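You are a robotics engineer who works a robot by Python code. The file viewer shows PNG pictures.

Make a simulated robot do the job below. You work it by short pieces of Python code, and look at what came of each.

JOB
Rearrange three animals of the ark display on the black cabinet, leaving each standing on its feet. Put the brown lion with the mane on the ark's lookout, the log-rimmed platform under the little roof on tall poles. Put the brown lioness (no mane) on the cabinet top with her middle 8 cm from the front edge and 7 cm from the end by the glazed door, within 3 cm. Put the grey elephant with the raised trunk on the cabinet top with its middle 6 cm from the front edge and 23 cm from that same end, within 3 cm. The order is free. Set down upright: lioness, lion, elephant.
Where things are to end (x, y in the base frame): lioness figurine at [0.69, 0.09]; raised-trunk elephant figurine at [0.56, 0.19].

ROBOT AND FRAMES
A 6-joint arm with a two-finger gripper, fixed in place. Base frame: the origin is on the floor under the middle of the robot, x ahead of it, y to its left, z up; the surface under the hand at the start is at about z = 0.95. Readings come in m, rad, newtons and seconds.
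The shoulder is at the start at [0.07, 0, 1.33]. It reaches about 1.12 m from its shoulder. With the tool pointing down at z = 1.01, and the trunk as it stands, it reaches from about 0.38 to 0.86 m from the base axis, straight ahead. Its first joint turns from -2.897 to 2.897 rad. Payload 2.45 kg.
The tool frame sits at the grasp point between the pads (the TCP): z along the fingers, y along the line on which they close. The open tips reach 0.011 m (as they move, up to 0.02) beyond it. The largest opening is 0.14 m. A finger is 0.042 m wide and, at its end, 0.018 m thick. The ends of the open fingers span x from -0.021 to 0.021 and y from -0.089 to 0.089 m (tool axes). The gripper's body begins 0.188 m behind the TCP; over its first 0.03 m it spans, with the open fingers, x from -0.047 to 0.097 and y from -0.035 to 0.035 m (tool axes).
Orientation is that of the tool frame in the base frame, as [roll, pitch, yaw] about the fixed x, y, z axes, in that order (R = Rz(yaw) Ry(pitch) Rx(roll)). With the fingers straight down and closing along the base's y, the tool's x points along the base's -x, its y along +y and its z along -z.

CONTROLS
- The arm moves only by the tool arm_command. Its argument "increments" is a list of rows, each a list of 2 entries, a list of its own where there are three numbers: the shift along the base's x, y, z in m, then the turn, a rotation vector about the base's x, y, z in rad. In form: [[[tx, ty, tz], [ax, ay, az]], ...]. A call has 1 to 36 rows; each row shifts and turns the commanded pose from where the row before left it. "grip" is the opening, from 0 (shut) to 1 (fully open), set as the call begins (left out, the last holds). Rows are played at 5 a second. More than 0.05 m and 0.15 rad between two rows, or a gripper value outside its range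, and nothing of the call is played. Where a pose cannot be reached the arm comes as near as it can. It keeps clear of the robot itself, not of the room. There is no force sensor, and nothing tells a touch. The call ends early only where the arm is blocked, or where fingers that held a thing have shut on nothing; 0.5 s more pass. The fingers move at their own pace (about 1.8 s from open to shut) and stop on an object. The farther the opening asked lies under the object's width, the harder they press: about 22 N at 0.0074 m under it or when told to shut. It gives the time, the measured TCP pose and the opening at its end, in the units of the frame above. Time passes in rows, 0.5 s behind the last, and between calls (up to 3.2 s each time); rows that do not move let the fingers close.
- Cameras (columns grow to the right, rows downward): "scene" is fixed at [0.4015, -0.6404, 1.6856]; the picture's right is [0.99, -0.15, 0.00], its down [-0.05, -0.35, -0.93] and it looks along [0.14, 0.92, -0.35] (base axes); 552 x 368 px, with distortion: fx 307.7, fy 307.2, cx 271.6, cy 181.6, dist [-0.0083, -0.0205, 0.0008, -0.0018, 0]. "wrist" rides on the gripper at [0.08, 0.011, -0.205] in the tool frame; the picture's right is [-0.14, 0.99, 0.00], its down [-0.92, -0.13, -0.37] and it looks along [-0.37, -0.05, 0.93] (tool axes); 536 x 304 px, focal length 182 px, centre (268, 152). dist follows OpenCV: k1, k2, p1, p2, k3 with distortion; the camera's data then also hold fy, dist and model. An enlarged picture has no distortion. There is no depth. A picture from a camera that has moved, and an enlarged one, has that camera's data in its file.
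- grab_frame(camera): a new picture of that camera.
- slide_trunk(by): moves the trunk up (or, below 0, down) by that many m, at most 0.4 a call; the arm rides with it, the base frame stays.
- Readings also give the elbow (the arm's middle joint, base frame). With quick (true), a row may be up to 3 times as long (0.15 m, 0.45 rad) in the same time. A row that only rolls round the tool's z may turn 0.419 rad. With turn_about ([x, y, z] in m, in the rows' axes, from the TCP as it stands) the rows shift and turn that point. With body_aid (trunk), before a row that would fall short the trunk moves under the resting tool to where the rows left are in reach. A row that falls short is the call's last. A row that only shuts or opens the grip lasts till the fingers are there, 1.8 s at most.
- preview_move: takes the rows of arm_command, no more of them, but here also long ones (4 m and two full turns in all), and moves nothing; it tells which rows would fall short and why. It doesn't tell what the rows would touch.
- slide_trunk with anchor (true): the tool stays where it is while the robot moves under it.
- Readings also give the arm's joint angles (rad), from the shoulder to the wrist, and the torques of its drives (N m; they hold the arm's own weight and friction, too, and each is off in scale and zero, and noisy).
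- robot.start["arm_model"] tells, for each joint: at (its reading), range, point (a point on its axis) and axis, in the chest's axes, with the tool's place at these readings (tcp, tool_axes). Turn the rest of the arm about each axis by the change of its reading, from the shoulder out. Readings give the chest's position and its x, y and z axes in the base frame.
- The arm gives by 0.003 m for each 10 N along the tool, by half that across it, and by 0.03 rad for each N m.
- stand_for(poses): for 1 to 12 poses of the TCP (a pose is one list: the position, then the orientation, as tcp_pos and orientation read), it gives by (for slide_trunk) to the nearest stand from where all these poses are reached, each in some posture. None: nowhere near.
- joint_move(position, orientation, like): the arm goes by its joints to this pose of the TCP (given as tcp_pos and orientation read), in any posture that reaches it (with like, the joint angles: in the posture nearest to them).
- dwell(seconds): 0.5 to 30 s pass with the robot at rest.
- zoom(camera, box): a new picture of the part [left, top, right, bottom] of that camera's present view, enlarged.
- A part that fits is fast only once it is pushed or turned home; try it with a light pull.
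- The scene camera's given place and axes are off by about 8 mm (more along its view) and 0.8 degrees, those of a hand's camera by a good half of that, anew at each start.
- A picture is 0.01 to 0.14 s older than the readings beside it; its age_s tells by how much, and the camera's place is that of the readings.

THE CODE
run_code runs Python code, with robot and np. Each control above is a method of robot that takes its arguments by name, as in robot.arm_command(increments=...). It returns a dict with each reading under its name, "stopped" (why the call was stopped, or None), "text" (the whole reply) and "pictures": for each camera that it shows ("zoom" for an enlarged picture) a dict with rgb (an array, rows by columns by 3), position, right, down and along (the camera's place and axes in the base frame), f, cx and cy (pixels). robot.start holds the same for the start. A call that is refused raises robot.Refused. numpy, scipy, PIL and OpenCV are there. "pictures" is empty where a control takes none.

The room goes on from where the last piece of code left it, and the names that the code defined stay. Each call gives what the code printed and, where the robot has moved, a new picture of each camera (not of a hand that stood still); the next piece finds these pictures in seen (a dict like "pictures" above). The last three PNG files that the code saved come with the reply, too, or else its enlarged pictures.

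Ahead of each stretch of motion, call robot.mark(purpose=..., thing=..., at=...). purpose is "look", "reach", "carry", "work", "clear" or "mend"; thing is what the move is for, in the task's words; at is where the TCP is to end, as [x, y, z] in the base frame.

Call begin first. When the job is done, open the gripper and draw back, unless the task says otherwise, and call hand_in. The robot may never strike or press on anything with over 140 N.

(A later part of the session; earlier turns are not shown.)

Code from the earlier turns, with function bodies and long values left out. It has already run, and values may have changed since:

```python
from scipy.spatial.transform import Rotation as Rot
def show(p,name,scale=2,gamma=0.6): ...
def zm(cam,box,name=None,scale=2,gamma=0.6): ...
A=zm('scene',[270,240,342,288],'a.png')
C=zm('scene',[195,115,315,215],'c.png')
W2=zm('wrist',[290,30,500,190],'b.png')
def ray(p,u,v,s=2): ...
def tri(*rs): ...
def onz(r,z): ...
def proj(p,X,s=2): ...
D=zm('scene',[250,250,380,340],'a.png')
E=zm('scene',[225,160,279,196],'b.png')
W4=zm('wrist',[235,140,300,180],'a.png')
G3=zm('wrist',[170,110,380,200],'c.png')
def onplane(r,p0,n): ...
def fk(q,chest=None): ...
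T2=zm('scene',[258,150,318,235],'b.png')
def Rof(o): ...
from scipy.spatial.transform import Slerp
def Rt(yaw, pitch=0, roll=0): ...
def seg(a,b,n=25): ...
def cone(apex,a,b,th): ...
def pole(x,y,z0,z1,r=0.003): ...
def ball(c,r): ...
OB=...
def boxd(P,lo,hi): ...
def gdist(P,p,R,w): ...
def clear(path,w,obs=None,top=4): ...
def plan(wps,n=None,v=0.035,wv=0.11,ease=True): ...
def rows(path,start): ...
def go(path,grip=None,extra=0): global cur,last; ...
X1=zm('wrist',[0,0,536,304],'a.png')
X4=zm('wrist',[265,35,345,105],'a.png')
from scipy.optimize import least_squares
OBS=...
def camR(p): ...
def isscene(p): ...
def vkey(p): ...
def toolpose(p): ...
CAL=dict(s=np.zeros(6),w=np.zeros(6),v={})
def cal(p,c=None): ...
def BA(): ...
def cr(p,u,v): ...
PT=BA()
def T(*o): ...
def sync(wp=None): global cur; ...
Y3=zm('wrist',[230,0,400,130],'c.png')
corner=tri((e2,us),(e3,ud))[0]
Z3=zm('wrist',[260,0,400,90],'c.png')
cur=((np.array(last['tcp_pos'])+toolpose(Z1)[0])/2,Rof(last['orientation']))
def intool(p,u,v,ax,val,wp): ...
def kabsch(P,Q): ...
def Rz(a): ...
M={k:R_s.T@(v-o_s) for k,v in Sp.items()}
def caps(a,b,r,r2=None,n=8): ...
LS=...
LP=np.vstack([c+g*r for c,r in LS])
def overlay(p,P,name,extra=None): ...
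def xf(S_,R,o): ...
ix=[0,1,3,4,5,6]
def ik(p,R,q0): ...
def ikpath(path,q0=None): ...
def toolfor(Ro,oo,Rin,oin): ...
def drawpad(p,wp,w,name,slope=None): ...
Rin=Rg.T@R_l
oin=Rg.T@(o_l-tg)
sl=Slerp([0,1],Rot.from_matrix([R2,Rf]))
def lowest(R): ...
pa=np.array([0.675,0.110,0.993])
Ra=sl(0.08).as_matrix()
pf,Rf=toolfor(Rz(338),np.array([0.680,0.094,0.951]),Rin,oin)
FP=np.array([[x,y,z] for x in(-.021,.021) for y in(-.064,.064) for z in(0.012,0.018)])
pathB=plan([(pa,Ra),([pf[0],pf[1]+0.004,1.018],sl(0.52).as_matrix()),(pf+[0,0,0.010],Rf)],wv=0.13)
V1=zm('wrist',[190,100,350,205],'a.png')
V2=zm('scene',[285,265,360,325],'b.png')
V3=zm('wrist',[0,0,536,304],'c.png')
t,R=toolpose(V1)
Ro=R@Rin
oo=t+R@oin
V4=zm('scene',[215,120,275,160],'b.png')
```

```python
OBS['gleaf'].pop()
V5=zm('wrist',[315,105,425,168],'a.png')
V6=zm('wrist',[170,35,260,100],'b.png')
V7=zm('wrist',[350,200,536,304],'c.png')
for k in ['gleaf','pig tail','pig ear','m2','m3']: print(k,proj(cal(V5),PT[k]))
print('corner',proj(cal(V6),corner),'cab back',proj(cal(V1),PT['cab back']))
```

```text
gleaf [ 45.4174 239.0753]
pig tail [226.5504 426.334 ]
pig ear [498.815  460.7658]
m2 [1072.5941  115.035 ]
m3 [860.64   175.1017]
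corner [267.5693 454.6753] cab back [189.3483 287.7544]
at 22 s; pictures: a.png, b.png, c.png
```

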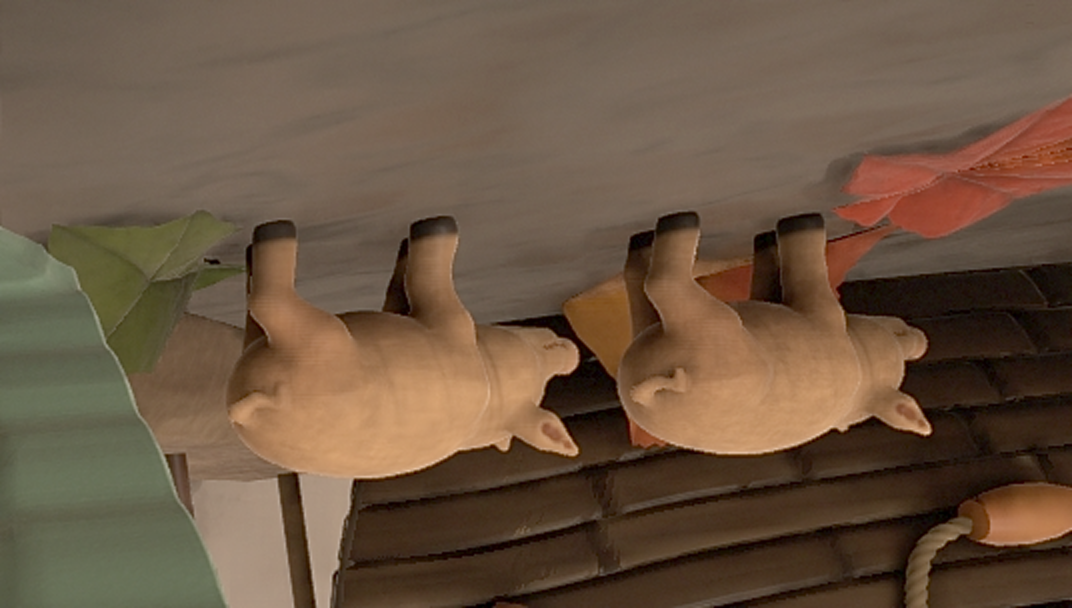

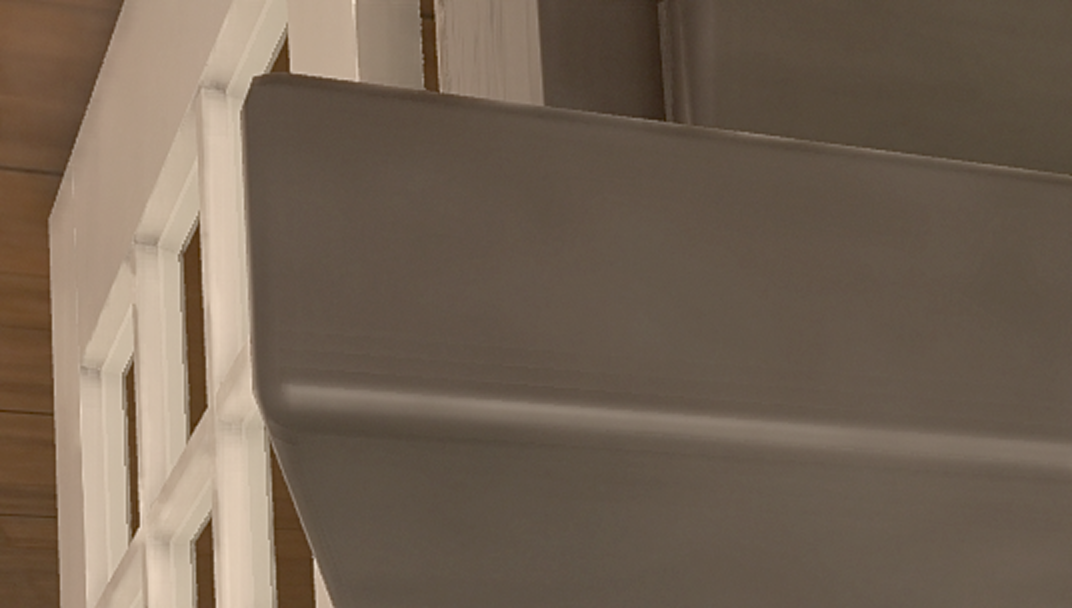

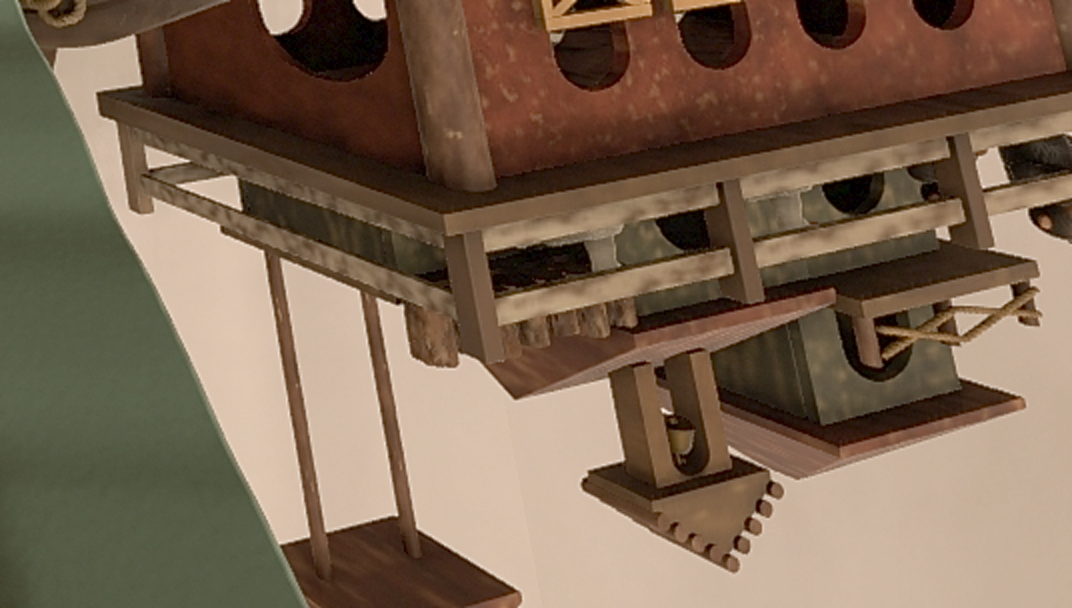

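```python
OBS['gleaf'].append((V5,50,228));OBS['pig tail'].append((V5,234,413));OBS['pig ear'].append((V5,503,450));OBS['m3'].append((V5,863,157))
OBS['hoof']=[(A,262,657),(V5,275,221)]
OBS['deck lo']=[(T2,178,497),(V7,443,213)];OBS['deck up']=[(T2,178,480),(V7,446,236),(G3,621,93)]
OBS['ridge']=[(C,346,326),(V7,517,398),(W2,570,200)]
OBS['cab front']=[(D,703,741),(V6,272,412)]
OBS['roofFR']=[(V4,628,352),(W2,547,477)];OBS['roofBR']=[(V4,774,295),(W2,675,548)];OBS['roofFL']=[(V4,263,312),(W2,752,240)];OBS['roofBA']=[(V4,588,166),(W2,850,473)]
PT=BA()
for nm,uv,l in [('FR toe',(305,177),-.011),('HR heel',(615,148),-.01),('FL',(380,189),.006),('HL heel',(678,159),.006)]:
    print(nm,onplane(cr(V1,*uv),oo+Ro[:,1]*l,Ro[:,1]))
print(CAL['v'])
```

```text
scene [0.0024 0.0001 0.0011 0.0002 0.0037 0.0107] wrist [ 0.0029 -0.0007  0.007   0.0056  0.0044  0.012 ] {'logo': np.float64(-0.20084581348699954), 'tip6': np.float64(0.01116327417754322), 'tipo': np.float64(0.0021554781998227397)} 21.95889385527542
lioness nose [0.6517 0.2526 1.0413] [1.5, 1.9, 0.5, 0.6]
lion nose [0.6572 0.3028 1.0453] [1.7, 3.4, 0.5, 1.3]
lion eyeL [0.6634 0.3157 1.048 ] [0.6, 0.8, 0.9]
lion eyeR [0.6549 0.3113 1.0469] [1.4, 0.9]
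leaf tip [0.6391 0.2823 0.9764] [1.4, 0.5, 0.6, 0.9]
pig tail [0.6102 0.2464 0.9834] [1.4, 1.6, 4.9, 1.9, 0.7]
pig ear [0.5649 0.3106 0.9923] [0.7, 0.6, 1.0, 0.3, 0.5]
gleaf [0.6337 0.2145 0.9493] [1.0, 0.6, 1.4, 0.8]
m1 [0.4374 0.2669 0.9503] [0.8, 0.4, 0.2, 0.9]
m2 [0.4791 0.2581 0.9496] [0.5, 0.4]
m3 [0.5042 0.2766 0.9504] [1.2, 2.3, 2.7, 0.5]
cab back [0.8926 0.2252 0.9482] [0.0, 0.0]
poleL [0.4671 0.6068 1.2478] [0.6, 1.8]
poleR [0.5101 0.5742 1.2479] [0.4, 1.4]
treeR tip [0.705  0.2925 1.3412] [1.1, 1.3]
treeM tip [0.643  0.421  1.3762] [0.9, 0.6]
beak [0.3874 0.5156 1.2323] [0.1, 0.1]
tuskL [0.2074 0.5475 1.0023] [0.6, 0.5]
tuskR [0.1904 0.5266 1.0024] [0.3, 0.2]
treeM base [0.6419 0.4217 0.9762] [0.2, 0.2]
hoof [0.599  0.2497 0.9485] [0.9, 0.6]
deck lo [0.4704 0.4194 1.1831] [0.8, 0.6]
deck up [0.4704 0.4192 1.1912] [1.5, 0.6, 6.9]
ridge [0.4173 0.5931 1.3255] [1.7, 1.1, 4.1]
cab front [ 0.6795 -0.0157  0.9468] [0.2, 0.0]
roofFR [0.504  0.5319 1.4182] [0.9, 1.8]
roofBR [0.541  0.5834 1.4177] [0.6, 1.1]
roofFL [0.4298 0.5877 1.418 ] [0.5, 0.7]
roofBA [0.5036 0.6111 1.4425] [0.4, 0.5]
FR toe [0.7117 0.0702 0.9624]
HR heel [0.6538 0.0949 0.9631]
FL [0.7072 0.0904 0.9625]
HL heel [0.6472 0.1149 0.963 ]
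{(np.float64(0.3811), np.float64(0.3655), np.float64(1.6529)): array([ 0.0004, -0.0001,  0.    ,  0.0004,  0.0004, -0.0003]), (np.float64(0.5819), np.float64(-0.1065), np.float64(1.0161)): array([-0.0001,  0.0001, -0.0001, -0.    , -0.0005,  0.0008]), (np.float64(0.725), np.float64(0.2244), np.float64(1.2451)): array([ 0.0001,  0.0003,  0.0001, -0.0008,  0.0003,  0.    ]), (np.float64(0.7346), np.float64(0.1873), np.float64(1.3132)): array([-0.0002, -0.0003,  0.    ,  0.0009,  0.0003,  0.0001])}
at 22 s; pictures: none, as the robot has not moved
```

```python
pd=cur[0]+[0,0,-0.0143]
robot.mark(purpose='carry',thing='lioness',at=pd.tolist())
go(plan([cur,(pd,Rf)],n=4))
V8=zm('wrist',[190,100,350,205],'a.png')
robot.mark(purpose='clear',thing='lioness',at=pd.tolist())
go([],grip=0.102,extra=2)
V9=zm('wrist',[190,100,350,205],'b.png')
V10=zm('scene',[285,265,360,325],'c.png')
```

```text
clock: 23.1
tcp_pos: [0.678, 0.0909, 0.9791]
orientation: [-3.052, 1.088, -1.89]
grip_width: 0.0827
joint angles: [0.332, 1.084, 0.0, 1.808, 1.531, 1.086, -2.908]
joint torques: [-0.64, -29.74, 0.36, -3.45, 0.25, 1.78, 0.01]
elbow: [0.4341, -0.1254, 1.4917]
joints allow a turn about the tool's z of: [5.76, 0.0]
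trunk travel left (down, up): [-0.14, 0.09]
chest position: [0.0401, -0.0012, 1.3305]
chest axes: [[1.0, 0.0, -0.0001], [0.0, 1.0, 0.0], [0.0001, 0.0, 1.0]]
err [-0.0004  0.0017  0.0004] [-0.0028 -0.002  -0.    ] None
clock: 24.3
tcp_pos: [0.6779, 0.0908, 0.9791]
orientation: [-3.052, 1.088, -1.89]
grip_width: 0.1014
joint angles: [0.332, 1.084, 0.0, 1.808, 1.531, 1.084, -2.908]
joint torques: [-0.67, -28.4, 0.02, -3.42, 0.22, 1.49, -0.04]
elbow: [0.4341, -0.1254, 1.4917]
joints allow a turn about the tool's z of: [5.76, 0.0]
trunk travel left (down, up): [-0.14, 0.09]
chest position: [0.04, -0.0012, 1.3305]
chest axes: [[1.0, 0.0, 0.0], [0.0, 1.0, 0.0], [0.0, 0.0, 1.0]]
err [-0.0005  0.0016  0.0004] [-0.0028 -0.002  -0.    ] None
at 24 s; pictures: scene, wrist, a.png, b.png, c.png
```

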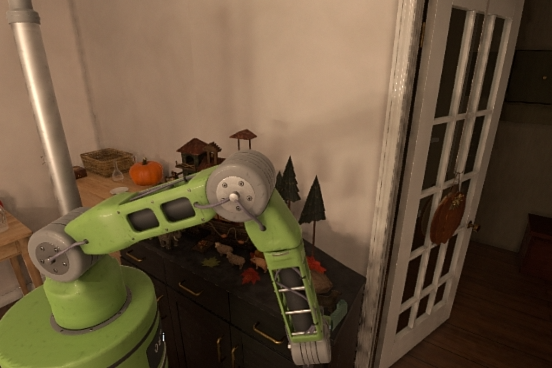

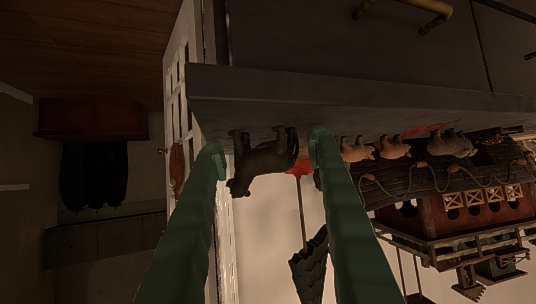

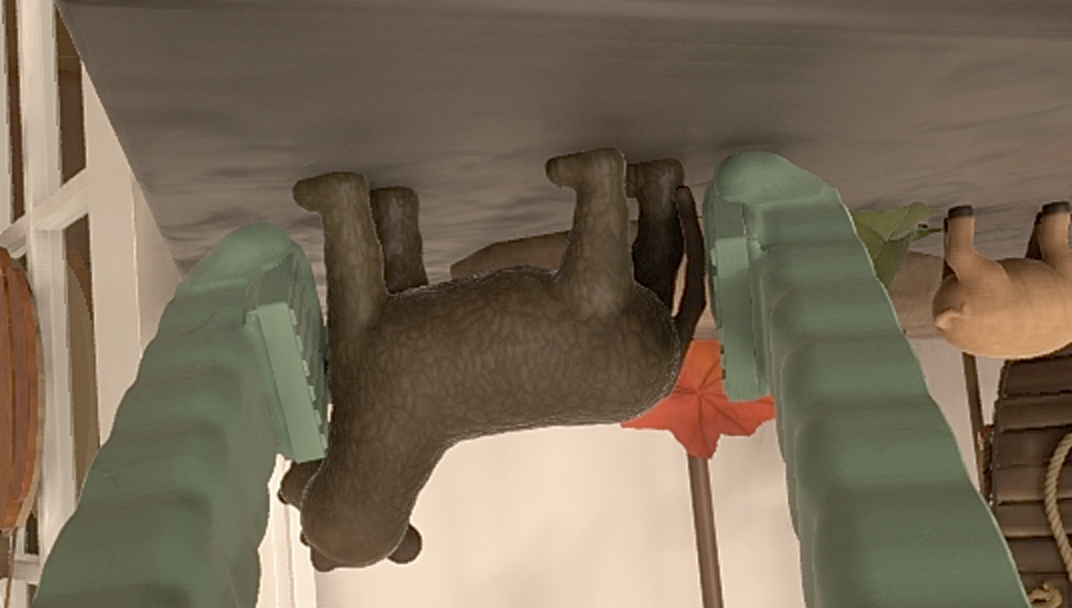

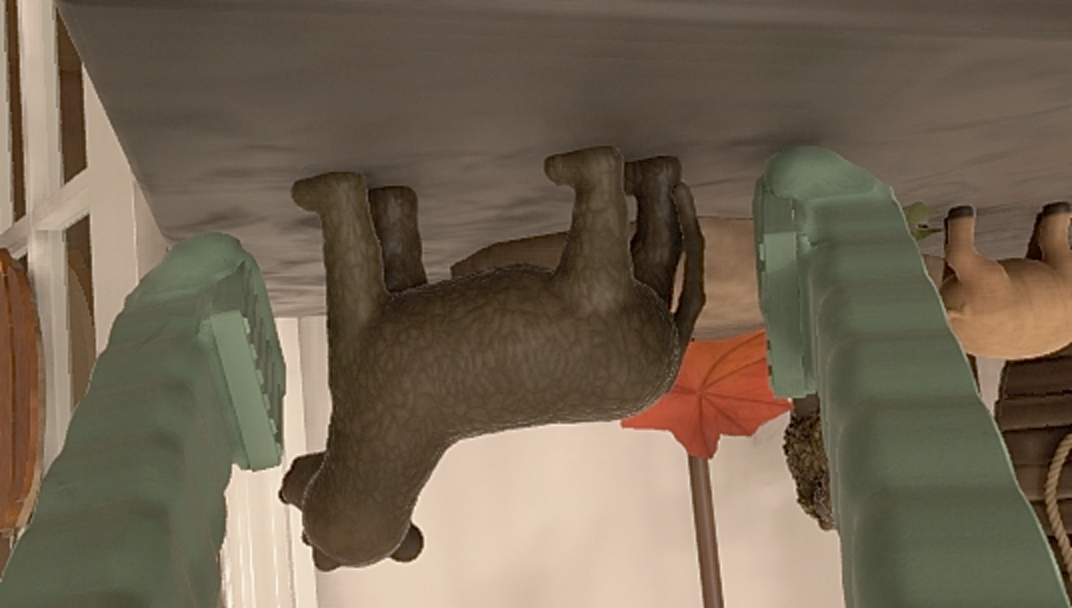

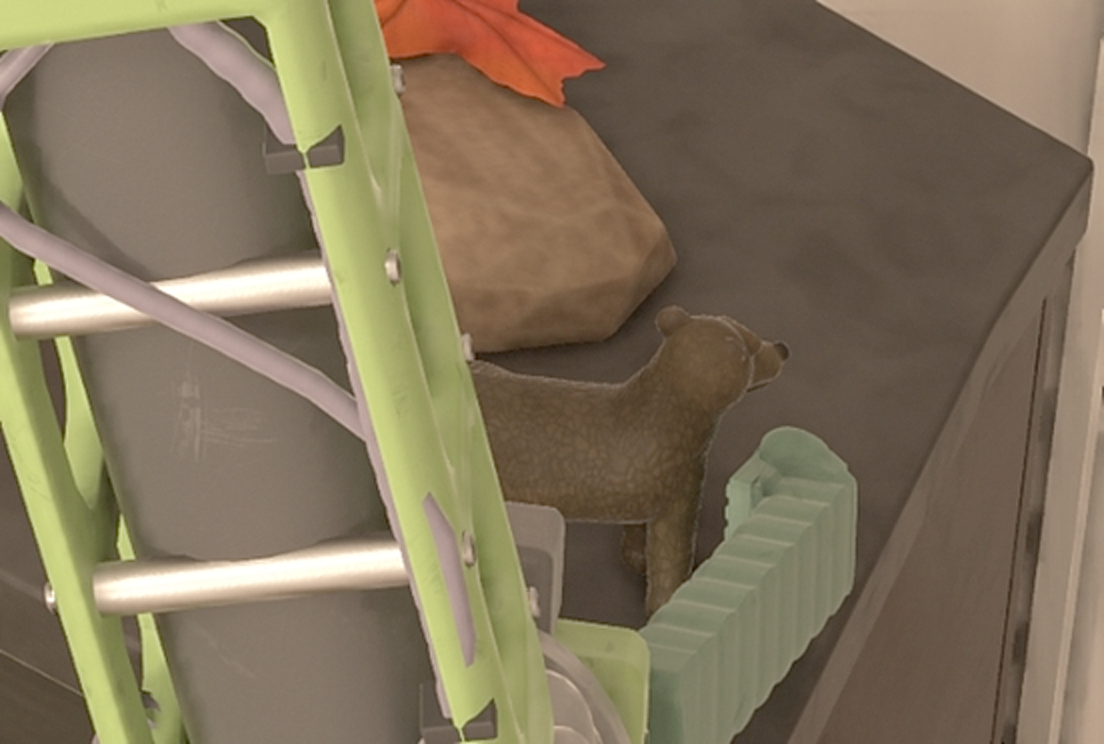

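```python
print('FR toe',T((A,415,297),(W4,580,236),(Z3,638,80)),'FL toe',T((X4,525,412),(Z3,690,152)),'HR',T((A,364,198),(W4,745,207)),'HL',onz(cr(Z3,788,12),0.98))
print('earL',T((A,470,70),(X4,506,205),(Y3,425,246)),'mane',T((A,445,130),(W4,570,335),(X4,520,225)))
print('body',[onz(cr(W4,*uv),1.017) for uv in [(660,258),(660,368),(760,245),(760,347),(790,295),(815,327)]])
print('rump',T((A,392,85),(W4,738,298)))
print('mane edges',[onz(cr(W4,*uv),1.035) for uv in [(570,254),(570,420),(652,320),(455,310)]])
LI=caps([.6655,.381,1.017],[.667,.350,1.017],.0145)+caps([.6625,.338,1.041],[.663,.329,1.025],.0175,.0165)+caps([.659,.324,1.046],[.6572,.305,1.043],.010,.005)\
+caps([.658,.347,1.01],[.658,.346,.981],.007,.005)+caps([.673,.347,1.01],[.677,.349,.981],.007,.005)+caps([.657,.386,1.01],[.656,.388,.981],.007,.005)+caps([.672,.386,1.01],[.673,.39,.981],.007,.005)
overlay(A,LI,'a.png');overlay(W4,LI,'b.png');overlay(X4,LI,'c.png')
```

```text
FR toe (array([0.6587, 0.343 , 0.9776]), np.float64(0.0003)) FL toe (array([0.6789, 0.3325, 0.9815]), np.float64(0.0001)) HR (array([0.6558, 0.3865, 0.9792]), np.float64(0.0006)) HL [0.6768 0.3722 0.98  ]
earL (array([0.6671, 0.3263, 1.0536]), np.float64(0.0007)) mane (array([0.6641, 0.3387, 1.0285]), np.float64(0.0008))
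body [array([0.6512, 0.3631, 1.017 ]), array([0.681 , 0.3591, 1.017 ]), array([0.6515, 0.388 , 1.017 ]), array([0.679 , 0.3847, 1.017 ]), array([0.666 , 0.3938, 1.017 ]), array([0.6756, 0.3989, 1.017 ])]
rump (array([0.6625, 0.3808, 1.0173]), np.float64(0.0021))
mane edges [array([0.6393, 0.342 , 1.035 ]), array([0.6831, 0.3357, 1.035 ]), array([0.6595, 0.3592, 1.035 ]), array([0.6497, 0.3124, 1.035 ])]
at 24 s; pictures: a.png, b.png, c.png
```

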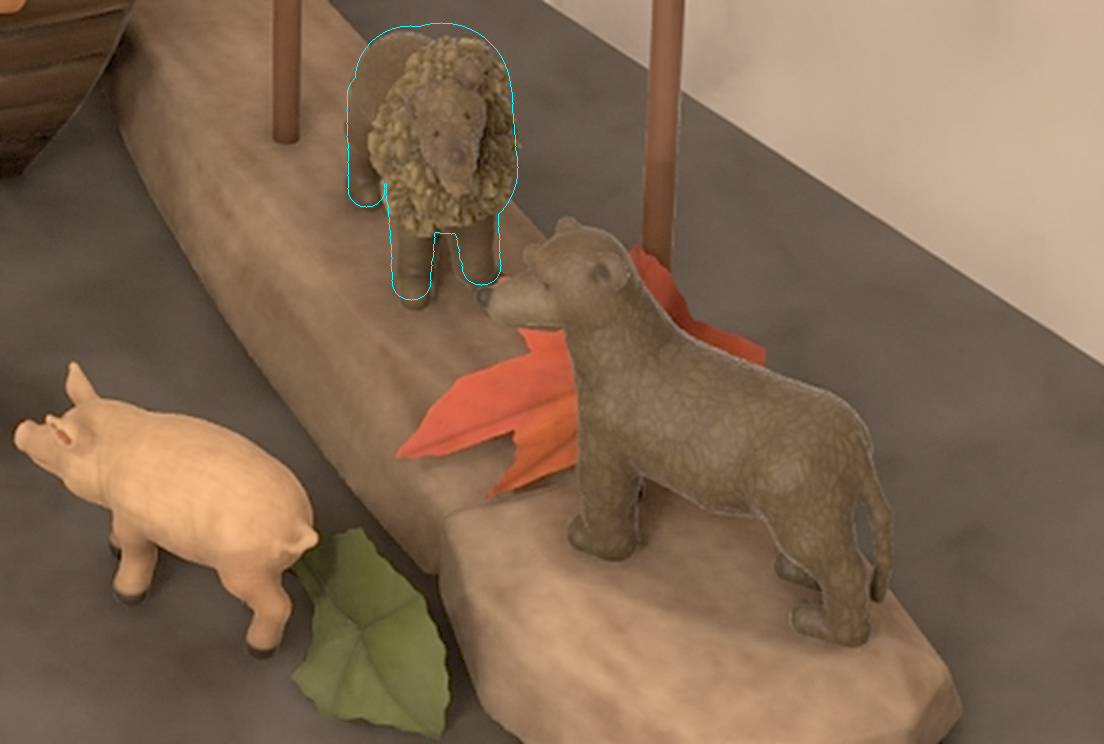

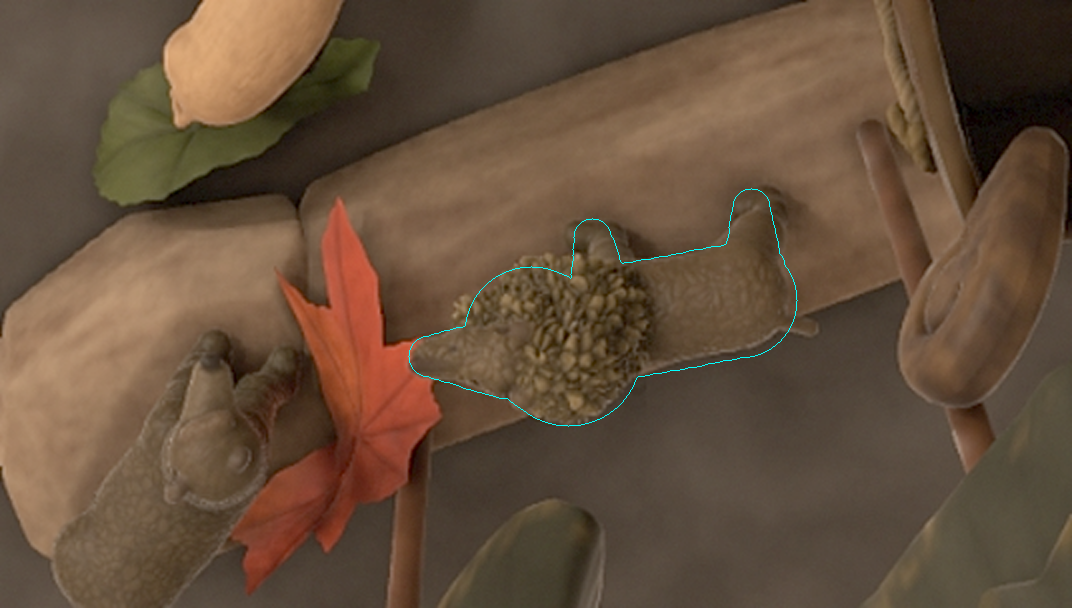

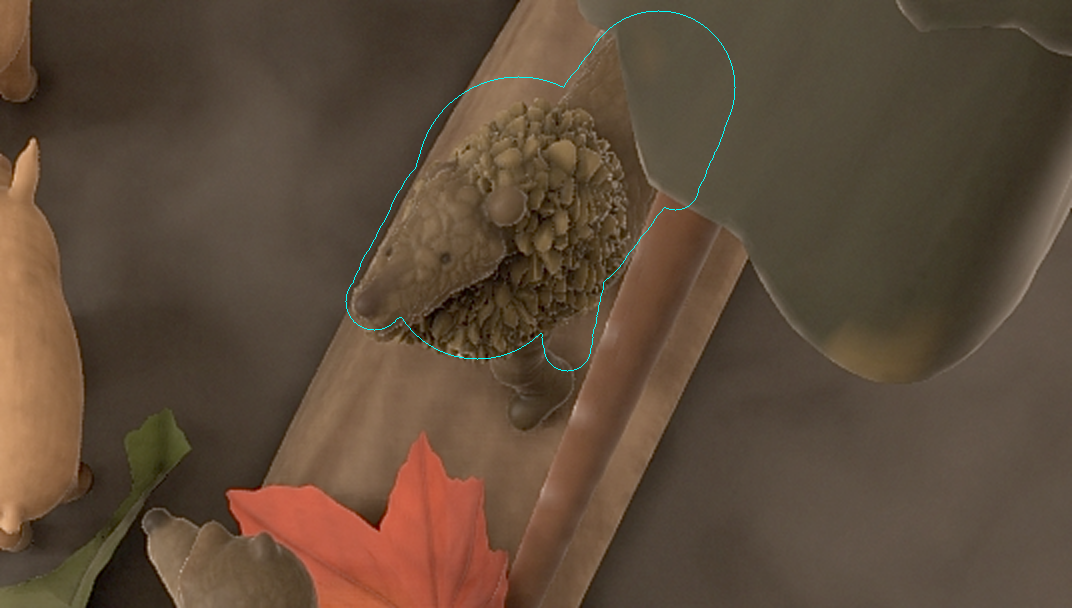

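```python
SIL=[(A,[(372,150),(380,105),(400,70),(430,43),(470,38),(500,65),(515,120),(516,170),(500,210),(460,228),(420,232),(385,195)]),
(W4,[(520,260),(570,253),(625,268),(652,320),(635,375),(590,415),(555,420),(455,310),(485,288)]),
(X4,[(460,150),(500,112),(545,100),(590,115),(625,180),(625,260),(590,305),(540,335),(480,360),(430,350),(390,338)])]
def fitell(SIL,c0,r0):
    rs=[cr(p,*uv) for p,l in SIL for uv in l]
    def mat(x): return np.array([[x[3],x[6],x[7]],[x[6],x[4],x[8]],[x[7],x[8],x[5]]])
    def f(x):
        Mi=np.linalg.inv(mat(x));r=[]
        for o,d in rs:
            a=Mi@(o-x[:3]);b=Mi@d;r.append((np.linalg.norm(np.cross(a,b))/np.linalg.norm(b)-1)*r0)
        return np.r_[r,0.05*(x[3:6]-r0),0.05*x[6:]]
    s=least_squares(f,np.r_[c0,r0,r0,r0,0,0,0]);return s.x[:3],mat(s.x),np.abs(s.fun).max()
mc,mM,e=fitell(SIL,[.664,.337,1.03],0.02);print(mc,np.linalg.eigh(mM),e)
for az in (240,250,260,270):
    n=Rt(az)[:,1];c=mM@mM@n/np.linalg.norm(mM@n);print(az,'width',2*np.linalg.norm(mM@n),'contact',c,np.degrees(np.arccos(c@n/np.linalg.norm(c))))
zp=1.248
pc={k:onz(cr(E,*uv),zp) for k,uv in dict(BL=(195,267),BR=(637,343),FR=(398,490)).items()};print(pc,onz(cr(W2,540,232),zp),onz(cr(W2,408,405),zp))
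logs=[T((E,*a),(W2,*b)) for a,b in [((343,398),(286,317)),((272,398),(303,290)),((200,366),(323,264)),((132,362),(340,236)),((62,358),(358,208)),((0,330),(378,178))]];print(logs)
print('eave',T((C,294,443),(W2,405,137)),T((E,227,127),(W2,582,254)))
print('bell roof',T((C,300,256),(W2,672,130)),T((C,240,205),(W2,820,10)))
V11=zm('wrist',[285,140,335,200],'a.png')
```

```text
[0.6637 0.3346 1.0287] EighResult(eigenvalues=array([0.018 , 0.0232, 0.0304]), eigenvectors=array([[ 0.9607,  0.2705, -0.062 ],
       [-0.2504,  0.7486, -0.614 ],
       [-0.1197,  0.6054,  0.7869]])) 0.0032036660689893706
240 width 0.03835102674942641 contact [-0.0138  0.0145 -0.0053] 21.982739425178394
250 width 0.03682074721277661 contact [-0.0163  0.0091 -0.0039] 14.827065024883618
260 width 0.036350894779191754 contact [-0.018   0.0028 -0.0021] 6.794696170839185
270 width 0.037037931243006784 contact [-0.0185 -0.0035 -0.0003] 10.869434995102088
{'BL': array([0.4444, 0.6332, 1.248 ]), 'BR': array([0.5313, 0.5686, 1.248 ]), 'FR': array([0.4764, 0.494 , 1.248 ])} [0.4422 0.6335 1.248 ] [0.5319 0.5652 1.248 ]
[(array([0.4649, 0.4869, 1.2698]), np.float64(0.0014)), (array([0.4521, 0.4972, 1.2671]), np.float64(0.0012)), (array([0.4393, 0.5064, 1.2712]), np.float64(0.001)), (array([0.4266, 0.5159, 1.2695]), np.float64(0.001)), (array([0.4138, 0.5257, 1.2678]), np.float64(0.0005)), (array([0.4015, 0.5341, 1.2714]), np.float64(0.0013))]
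eave (array([0.3837, 0.545 , 1.2752]), np.float64(0.0005)) (array([0.4524, 0.6367, 1.2775]), np.float64(0.0003))
bell roof (array([0.3946, 0.6007, 1.3645]), np.float64(0.0008)) (array([0.3641, 0.621 , 1.3897]), np.float64(0.0013))
at 24 s; pictures: a.png
```

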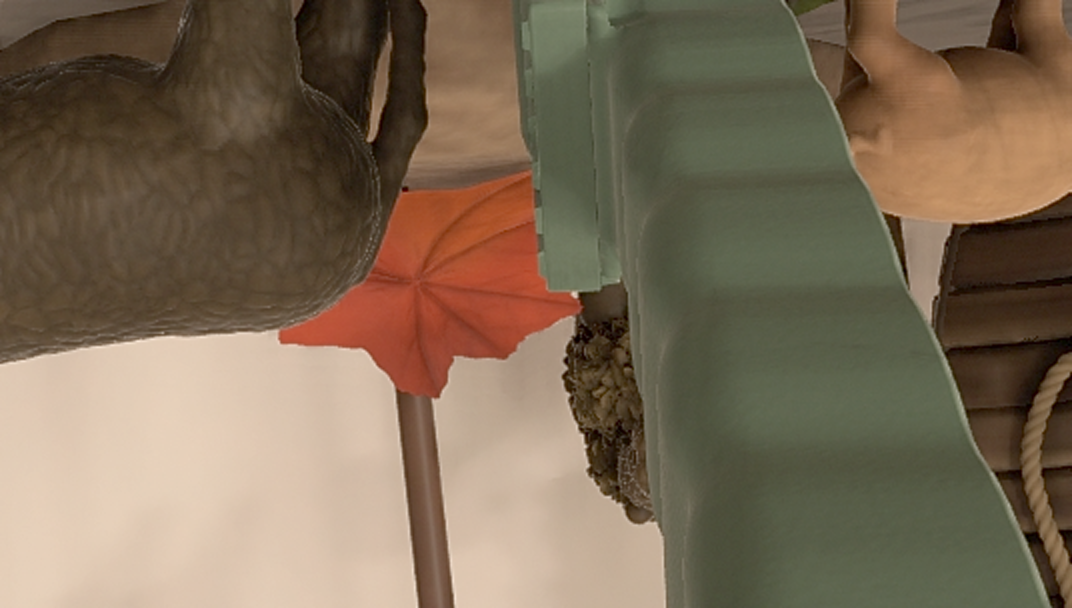

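```python
lf=[T((V11,440,397),(A,638,246),(Z3,750,213)),T((V11,507,358),(Z3,710,157)),T((V11,583,308),(Z3,634,130)),T((V11,279,342),(Z3,743,445)),T((V11,420,280),(Z3,643,347))];print(lf)
lf=[x[0] for x in lf]
print('poleR',T((X4,540,545),(A,657,250)),onplane(cr(V11,428,590),[.705,.2935,1],[0,1,0]),onplane(cr(A,667,10),[.705,.2935,1],[0,1,0]),onplane(cr(A,651,10),[.705,.2935,1],[0,1,0]),onplane(cr(W4,408,560),[.705,.2935,1],[1,0,0]))
OB['leaf']=np.vstack([seg(lf[4],x,10) for x in lf[:4]]+[seg(lf[0],lf[1],8),seg(lf[1],lf[2],8),seg(lf[4],PT['leaf tip'])])
OB['poleR']=pole(0.7052,0.2935,0.95,1.18,0.0038)
OB['lioness']=(LP@Rz(338).T+[0.680,0.095,0.947])[::10]
ua=np.array([0.800,-0.600,0]);da=np.array([0.600,0.800,0]);l0=logs[0][0]
OB['logs']=np.vstack([pole(*(l0-ua*0.016*i)[:2],1.25,1.272,0.008)[::5] for i in range(7)]+[pole(*(l0-ua*0.016*i)[:2],1.272,1.272,0.008)[::50] for i in range(7)])
OB['eave']=np.vstack([seg([.3837,.545,1.277],[.4524,.6367,1.277]),seg([.3837,.545,1.277],PT['ridge']),seg(PT['ridge'],[.4524,.6367,1.277]),seg([.3946,.6007,1.365],[.36,.62,1.39])])
OB['lpoles']=np.vstack([pole(*PT[k][:2],1.248,1.42,0.003) for k in('poleL','poleR')])
OB['roof']=np.vstack([seg(PT['roofFR']-[0,0,.005],PT['roofFL']-[0,0,.005]),seg(PT['roofFR'],PT['roofBR']),seg(PT['roofFR'],[.467,.56,1.443]),seg(PT['roofFL'],[.467,.56,1.443]),seg([.467,.56,1.443],PT['roofBA'])])
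for az in (245,250,255):
    for tl in (35,42,50):
        R=Rt(az,-tl);p=np.array([.664,.336,1.030])+R[:,2]*0.006
        print(az,tl,p,clear([(p,R)],0.052,top=3),ik(p,R,[0.1,0.7,0,1.7,1.3,0.5,-2.2])[0][ix])
print('pole depth',(PT['poleL']-l0)@da,(PT['poleR']-l0)@ua,(PT['poleL']-l0)@ua,'edges',(pc['BR']-l0)@da,(pc['BR']-l0)@ua,(pc['BL']-l0)@ua)
```

```text
[(array([0.7   , 0.2922, 1.023 ]), np.float64(0.0008)), (array([0.6869, 0.3033, 1.0163]), np.float64(0.0005)), (array([0.6703, 0.3078, 1.0069]), np.float64(0.0006)), (array([0.7254, 0.2671, 1.008 ]), np.float64(0.0002)), (array([0.6974, 0.2796, 0.9977]), np.float64(0.0005))]
poleR (array([0.705 , 0.2974, 1.0181]), np.float64(0.002)) [0.7071 0.2935 1.0645] [0.7055 0.2935 1.0869] [0.7015 0.2935 1.0873] [0.705  0.2924 1.0545]
245 35 [0.6655 0.3391 1.0251] [((0.0031, 0), ('leaf', 'pad')), ((0.0039, 0), ('poleR', 'fing')), ((0.0064, 0), ('poleR', 'pad'))] [-0.324   0.7748  1.8429  1.4097  0.4347 -2.1044]
245 42 [0.6657 0.3396 1.0255] [((0.0023, 0), ('leaf', 'pad')), ((0.0038, 0), ('poleR', 'fing')), ((0.0064, 0), ('poleR', 'pad'))] [-0.2827  0.7956  1.9023  1.7264  0.5349 -2.4549]
245 50 [0.6659 0.3402 1.0261] [((0.001, 0), ('leaf', 'pad')), ((0.0039, 0), ('poleR', 'fing')), ((0.0055, 0), ('leaf', 'fing'))] [-0.2374  0.8398  1.9492  1.9325  0.6947 -2.7061]
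250 35 [0.6652 0.3392 1.0251] [((0.0022, 0), ('poleR', 'fing')), ((0.0052, 0), ('poleR', 'pad')), ((0.0056, 0), ('leaf', 'pad'))] [-0.3056  0.7919  1.802   1.2957  0.4926 -2.0785]
250 42 [0.6654 0.3398 1.0255] [((0.0021, 0), ('poleR', 'fing')), ((0.005, 0), ('poleR', 'pad')), ((0.0051, 0), ('leaf', 'pad'))] [-0.2615  0.8142  1.8544  1.5759  0.5804 -2.3923]
250 50 [0.6656 0.3403 1.0261] [((0.0021, 0), ('poleR', 'fing')), ((0.0037, 0), ('leaf', 'pad')), ((0.0056, 0), ('poleR', 'pad'))] [-0.2138  0.8587  1.894   1.7755  0.7231 -2.6354]
255 35 [0.6649 0.3393 1.0251] [((0.0004, 0), ('poleR', 'fing')), ((0.0056, 0), ('poleR', 'pad')), ((0.0078, 0), ('leaf', 'pad'))] [-0.2898  0.811   1.7567  1.1957  0.5528 -2.0639]
255 42 [0.665  0.3399 1.0255] [((0.0001, 0), ('poleR', 'fing')), ((0.0055, 0), ('poleR', 'pad')), ((0.0072, 0), ('leaf', 'pad'))] [-0.2438  0.835   1.8014  1.4415  0.6316 -2.3415]
255 50 [0.6652 0.3404 1.0261] [((0.0001, 0), ('poleR', 'fing')), ((0.0059, 0), ('leaf', 'pad')), ((0.0062, 0), ('poleR', 'pad'))] [-0.1946  0.8803  1.8332  1.6293  0.76   -2.5697]
pole depth 0.09718798593442177 -0.016182773600424045 -0.0701697996341185 edges 0.10511385735374522 0.004113722252415768 -0.10419147484304783
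at 24 s; pictures: none, as the robot has not moved
```

```python
for uv in [(632,282),(680,385),(740,495),(800,605),(430,303),(378,410),(325,515),(280,605)]: print(intool(X1,*uv,0,0.012,X1),intool(X1,*uv,0,0.015,X1)[1:])
def gdist(P,p,R,w):
    Q=(P-p)@R;out={};tip=np.sqrt(0.2103**2-(w/2+0.003-0.012)**2)-0.19
    f=np.clip((Q[:,2]+0.19)/0.19,0,1.1);yc=0.020+(w/2+0.010-0.020)*f
    Qf=np.stack([Q[:,0],np.abs(Q[:,1])-yc,Q[:,2]],1)
    out['tip']=(boxd(Qf,[-.012,0,tip-.009],[.012,0,tip-.009])-0.0095).min()
    out['pad']=boxd(Qf,[-.017,-.010,-.024],[.017,0,.008]).min()
    out['fing']=boxd(Qf,[-.016,-.007,-.19],[.016,.012,.008]).min()
    out['body']=boxd(Q,[-.047,-.037,-.25],[.04,.037,-.18]).min()
    out['cam']=boxd(Q,[.03,-.012,-.245],[.103,.034,-.195]).min()
    out['wrist']=boxd(Q,[-.045,-.05,-.365],[.045,.05,-.25]).min()
    return out
sub={k:OB[k] for k in('leaf','poleR','treeR','treeM','poleM','scroll','hull')}
for az in (240,246,252):
    for tl in (22,28,35):
      for ro in (0,4,8):
        R=Rt(az,-tl,ro);p=np.array([.6637,.335,1.031])+R[:,2]*0.004
        print(az,tl,ro,-R[:,2],[(a[0],b) for a,b in clear([(p,R)],0.049,sub,top=3)])
```

```text
[ 0.012   0.0566 -0.014 ] [ 0.0546 -0.0224]
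[ 0.012   0.0468 -0.1082] [ 0.0452 -0.1123]
[ 0.012   0.0445 -0.1457] [ 0.043  -0.1481]
[ 0.012   0.0433 -0.1646] [ 0.0419 -0.1662]
[ 0.012  -0.0572 -0.001 ] [-0.054 -0.01 ]
[ 0.012  -0.0472 -0.1011] [-0.0445 -0.1055]
[ 0.012  -0.0439 -0.139 ] [-0.0413 -0.1417]
[ 0.012  -0.0423 -0.157 ] [-0.0397 -0.1589]
240 22 0 [-0.1873 -0.3244  0.9272] [(0.0014, ('leaf', 'tip')), (0.0022, ('treeR', 'body')), (0.0034, ('leaf', 'pad'))]
240 22 4 [-0.2433 -0.2921  0.9249] [(0.0008, ('leaf', 'tip')), (0.0041, ('leaf', 'pad')), (0.0046, ('treeR', 'fing'))]
240 22 8 [-0.2991 -0.2599  0.9182] [(0.0009, ('leaf', 'tip')), (0.0045, ('treeR', 'fing')), (0.005, ('leaf', 'pad'))]
240 28 0 [-0.2347 -0.4066  0.8829] [(0.0033, ('leaf', 'tip')), (0.0041, ('leaf', 'pad')), (0.0046, ('leaf', 'fing'))]
240 28 4 [-0.2881 -0.3758  0.8808] [(0.0027, ('leaf', 'tip')), (0.005, ('leaf', 'pad')), (0.006, ('leaf', 'fing'))]
240 28 8 [-0.3412 -0.3451  0.8744] [(0.0028, ('leaf', 'tip')), (0.0061, ('leaf', 'pad')), (0.0062, ('poleR', 'fing'))]
240 35 0 [-0.2868 -0.4967  0.8192] [(0.0046, ('leaf', 'fing')), (0.0046, ('leaf', 'pad')), (0.0056, ('leaf', 'tip'))]
240 35 4 [-0.3363 -0.4682  0.8172] [(0.0051, ('leaf', 'tip')), (0.0058, ('leaf', 'pad')), (0.0064, ('leaf', 'fing'))]
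240 35 8 [-0.3855 -0.4397  0.8112] [(0.005, ('leaf', 'tip')), (0.0064, ('poleR', 'fing')), (0.0072, ('leaf', 'pad'))]
246 22 0 [-0.1524 -0.3422  0.9272] [(-0.0004, ('treeR', 'body')), (0.0008, ('treeR', 'fing')), (0.0048, ('leaf', 'tip'))]
246 22 4 [-0.2115 -0.3159  0.9249] [(0.0014, ('treeR', 'fing')), (0.0038, ('treeR', 'body')), (0.0046, ('leaf', 'tip'))]
246 22 8 [-0.2702 -0.2897  0.9182] [(0.0025, ('treeR', 'fing')), (0.0048, ('leaf', 'tip')), (0.0068, ('poleR', 'fing'))]
246 28 0 [-0.191  -0.4289  0.8829] [(0.0058, ('poleR', 'fing')), (0.0068, ('leaf', 'tip')), (0.0071, ('leaf', 'pad'))]
246 28 4 [-0.2472 -0.4038  0.8808] [(0.0062, ('poleR', 'fing')), (0.0065, ('leaf', 'tip')), (0.0082, ('leaf', 'pad'))]
246 28 8 [-0.3032 -0.3789  0.8744] [(0.0066, ('leaf', 'tip')), (0.0066, ('poleR', 'fing')), (0.0093, ('leaf', 'pad'))]
246 35 0 [-0.2333 -0.524   0.8192] [(0.0059, ('poleR', 'fing')), (0.0074, ('leaf', 'pad')), (0.0084, ('leaf', 'fing'))]
246 35 4 [-0.2855 -0.5007  0.8172] [(0.0059, ('poleR', 'fing')), (0.0087, ('leaf', 'pad')), (0.0088, ('leaf', 'tip'))]
246 35 8 [-0.3374 -0.4776  0.8112] [(0.0064, ('poleR', 'fing')), (0.0088, ('leaf', 'tip')), (0.01, ('leaf', 'pad'))]
252 22 0 [-0.1158 -0.3563  0.9272] [(-0.0027, ('treeR', 'fing')), (-0.0026, ('treeR', 'body')), (0.0046, ('poleR', 'fing'))]
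252 22 4 [-0.1773 -0.3363  0.9249] [(-0.0012, ('treeR', 'fing')), (0.0012, ('treeR', 'body')), (0.006, ('poleR', 'fing'))]
252 22 8 [-0.2385 -0.3164  0.9182] [(0.0008, ('treeR', 'fing')), (0.0072, ('poleR', 'fing')), (0.0084, ('treeR', 'body'))]
252 28 0 [-0.1451 -0.4465  0.8829] [(0.0043, ('poleR', 'fing')), (0.0083, ('treeR', 'body')), (0.0102, ('leaf', 'pad'))]
252 28 4 [-0.2037 -0.4275  0.8808] [(0.0053, ('poleR', 'fing')), (0.0102, ('leaf', 'tip')), (0.0106, ('treeR', 'fing'))]
252 28 8 [-0.2619 -0.4085  0.8744] [(0.0063, ('poleR', 'fing')), (0.0104, ('leaf', 'tip')), (0.0108, ('treeR', 'fing'))]
252 35 0 [-0.1772 -0.5455  0.8192] [(0.0041, ('poleR', 'fing')), (0.0102, ('leaf', 'pad')), (0.0112, ('leaf', 'fing'))]
252 35 4 [-0.2316 -0.5278  0.8172] [(0.0048, ('poleR', 'fing')), (0.0115, ('leaf', 'pad')), (0.0124, ('leaf', 'tip'))]
252 35 8 [-0.2857 -0.5103  0.8112] [(0.0055, ('poleR', 'fing')), (0.0126, ('leaf', 'tip')), (0.0127, ('leaf', 'pad'))]
at 24 s; pictures: none, as the robot has not moved
```

```python
R3=Rt(246,-35,2);g3=np.array([.6637,.335,1.031])+R3[:,2]*0.004
lat=Rt(246)[:,1]
pre3=g3-R3[:,2]*0.085+lat*0.012
w1=cur[0]-Rf[:,2]*0.04;Rw=Slerp([0,1],Rot.from_matrix([Rf,R3]))
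w2=w1+np.array([-0.006,-0.004,0.045])
pA=plan([cur,(w1,Rf),(w2,Rw(0.25).as_matrix())],n=5)
pB=plan([pA[-1],([0.645,0.12,1.092],Rw(0.7).as_matrix()),(pre3,R3)],n=10)
print(lat,pre3,clear(pA,0.102),clear(pB,[0.102,0.102,0.1,0.09,0.08,0.065,0.05,0.05,0.05,0.05]))
Q=ikpath(pA+pB);print(Q[:,ix])
print(robot.preview_move(increments=rows(pA+pB,cur))['text'])
```

```text
[-0.9135  0.4067  0.    ] [0.6317 0.2984 1.0973] [((0.013, 0), ('lioness', 'pad')), ((0.0146, 0), ('lioness', 'tip')), ((0.016, 0), ('lioness', 'fing')), ((0.1631, 0), ('leaf', 'tip'))] [((0.0191, 9), ('poleR', 'fing')), ((0.0209, 9), ('poleR', 'tip')), ((0.0279, 9), ('treeR', 'pad')), ((0.028, 9), ('treeR', 'fing'))]
[[ 0.3593  1.0786  1.8097  1.4981  1.0937 -2.8994]
 [ 0.3923  1.0563  1.8235  1.4624  1.1028 -2.8908]
 [ 0.3933  0.9976  1.861   1.4407  1.0707 -2.8614]
 [ 0.3821  0.9206  1.901   1.4137  1.0235 -2.8086]
 [ 0.3717  0.867   1.9222  1.3902  0.9941 -2.7623]
 [ 0.3371  0.8091  1.9589  1.3889  0.9478 -2.7228]
 [ 0.2829  0.7296  2.0013  1.3773  0.8811 -2.6512]
 [ 0.2089  0.6496  2.035   1.3502  0.7975 -2.5472]
 [ 0.1283  0.6051  2.0545  1.3408  0.721  -2.4639]
 [ 0.0531  0.5835  2.0682  1.3626  0.6674 -2.419 ]
 [-0.0265  0.5676  2.0717  1.3763  0.6126 -2.3611]
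 [-0.1051  0.5587  2.0641  1.3767  0.5601 -2.2904]
 [-0.1767  0.5567  2.0472  1.3613  0.5138 -2.2101]
 [-0.2353  0.5595  2.0256  1.3335  0.4773 -2.129 ]
 [-0.276   0.5641  2.0061  1.3038  0.4532 -2.0624]]
every row is in reach
at 24 s; pictures: scene, wrist
```

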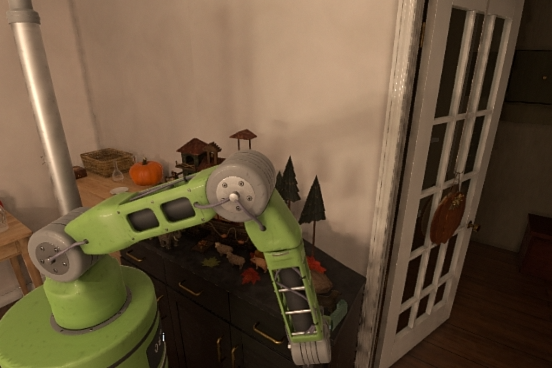

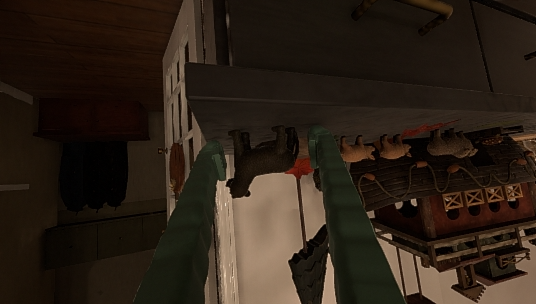

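```python
robot.mark(purpose='clear',thing='lioness',at=w2.tolist())
go(pA)
robot.mark(purpose='reach',thing='lion',at=g3.tolist())
go(pB,grip=0.049)
H1=zm('wrist',[190,100,350,205],'a.png')
H2=zm('wrist',[0,0,536,304],'b.png')
H3=zm('scene',[255,215,345,290],'c.png')
print(toolpose(H1)[0])
```

```text
clock: 25.8
tcp_pos: [0.6594, 0.0527, 1.0417]
orientation: [-3.078, 0.969, -1.927]
grip_width: 0.1014
joint angles: [0.375, 0.867, 0.0, 1.92, 1.388, 0.993, -2.758]
joint torques: [-0.32, -26.5, 0.08, -4.44, 0.33, 1.49, -0.04]
elbow: [0.3881, -0.1256, 1.566]
joints allow a turn about the tool's z of: [5.76, -0.175]
trunk travel left (down, up): [-0.14, 0.09]
chest position: [0.0402, -0.0013, 1.3305]
chest axes: [[1.0, 0.0, -0.0002], [0.0, 1.0, 0.0001], [0.0002, -0.0001, 1.0]]
err [ 0.0015 -0.0001 -0.0004] [-0.0009  0.0013 -0.0052] None
clock: 28.3
tcp_pos: [0.6342, 0.2979, 1.0952]
orientation: [-3.098, 0.609, -1.962]
grip_width: 0.0492
joint angles: [-0.272, 0.569, 0.0, 2.002, 1.299, 0.456, -2.063]
joint torques: [-0.41, -23.45, 0.84, -5.44, 0.18, 0.59, -0.04]
elbow: [0.32, 0.069, 1.657]
joints allow a turn about the tool's z of: [5.061, -0.873]
trunk travel left (down, up): [-0.14, 0.09]
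chest position: [0.0398, -0.0012, 1.3305]
chest axes: [[1.0, 0.0, 0.0002], [0.0, 1.0, 0.0], [-0.0002, 0.0, 1.0]]
err [ 0.0025 -0.0005 -0.0021] [-0.0016 -0.0002  0.0027] None
[0.6319 0.2986 1.0943]
at 28 s; pictures: scene, wrist, a.png, b.png, c.png
```

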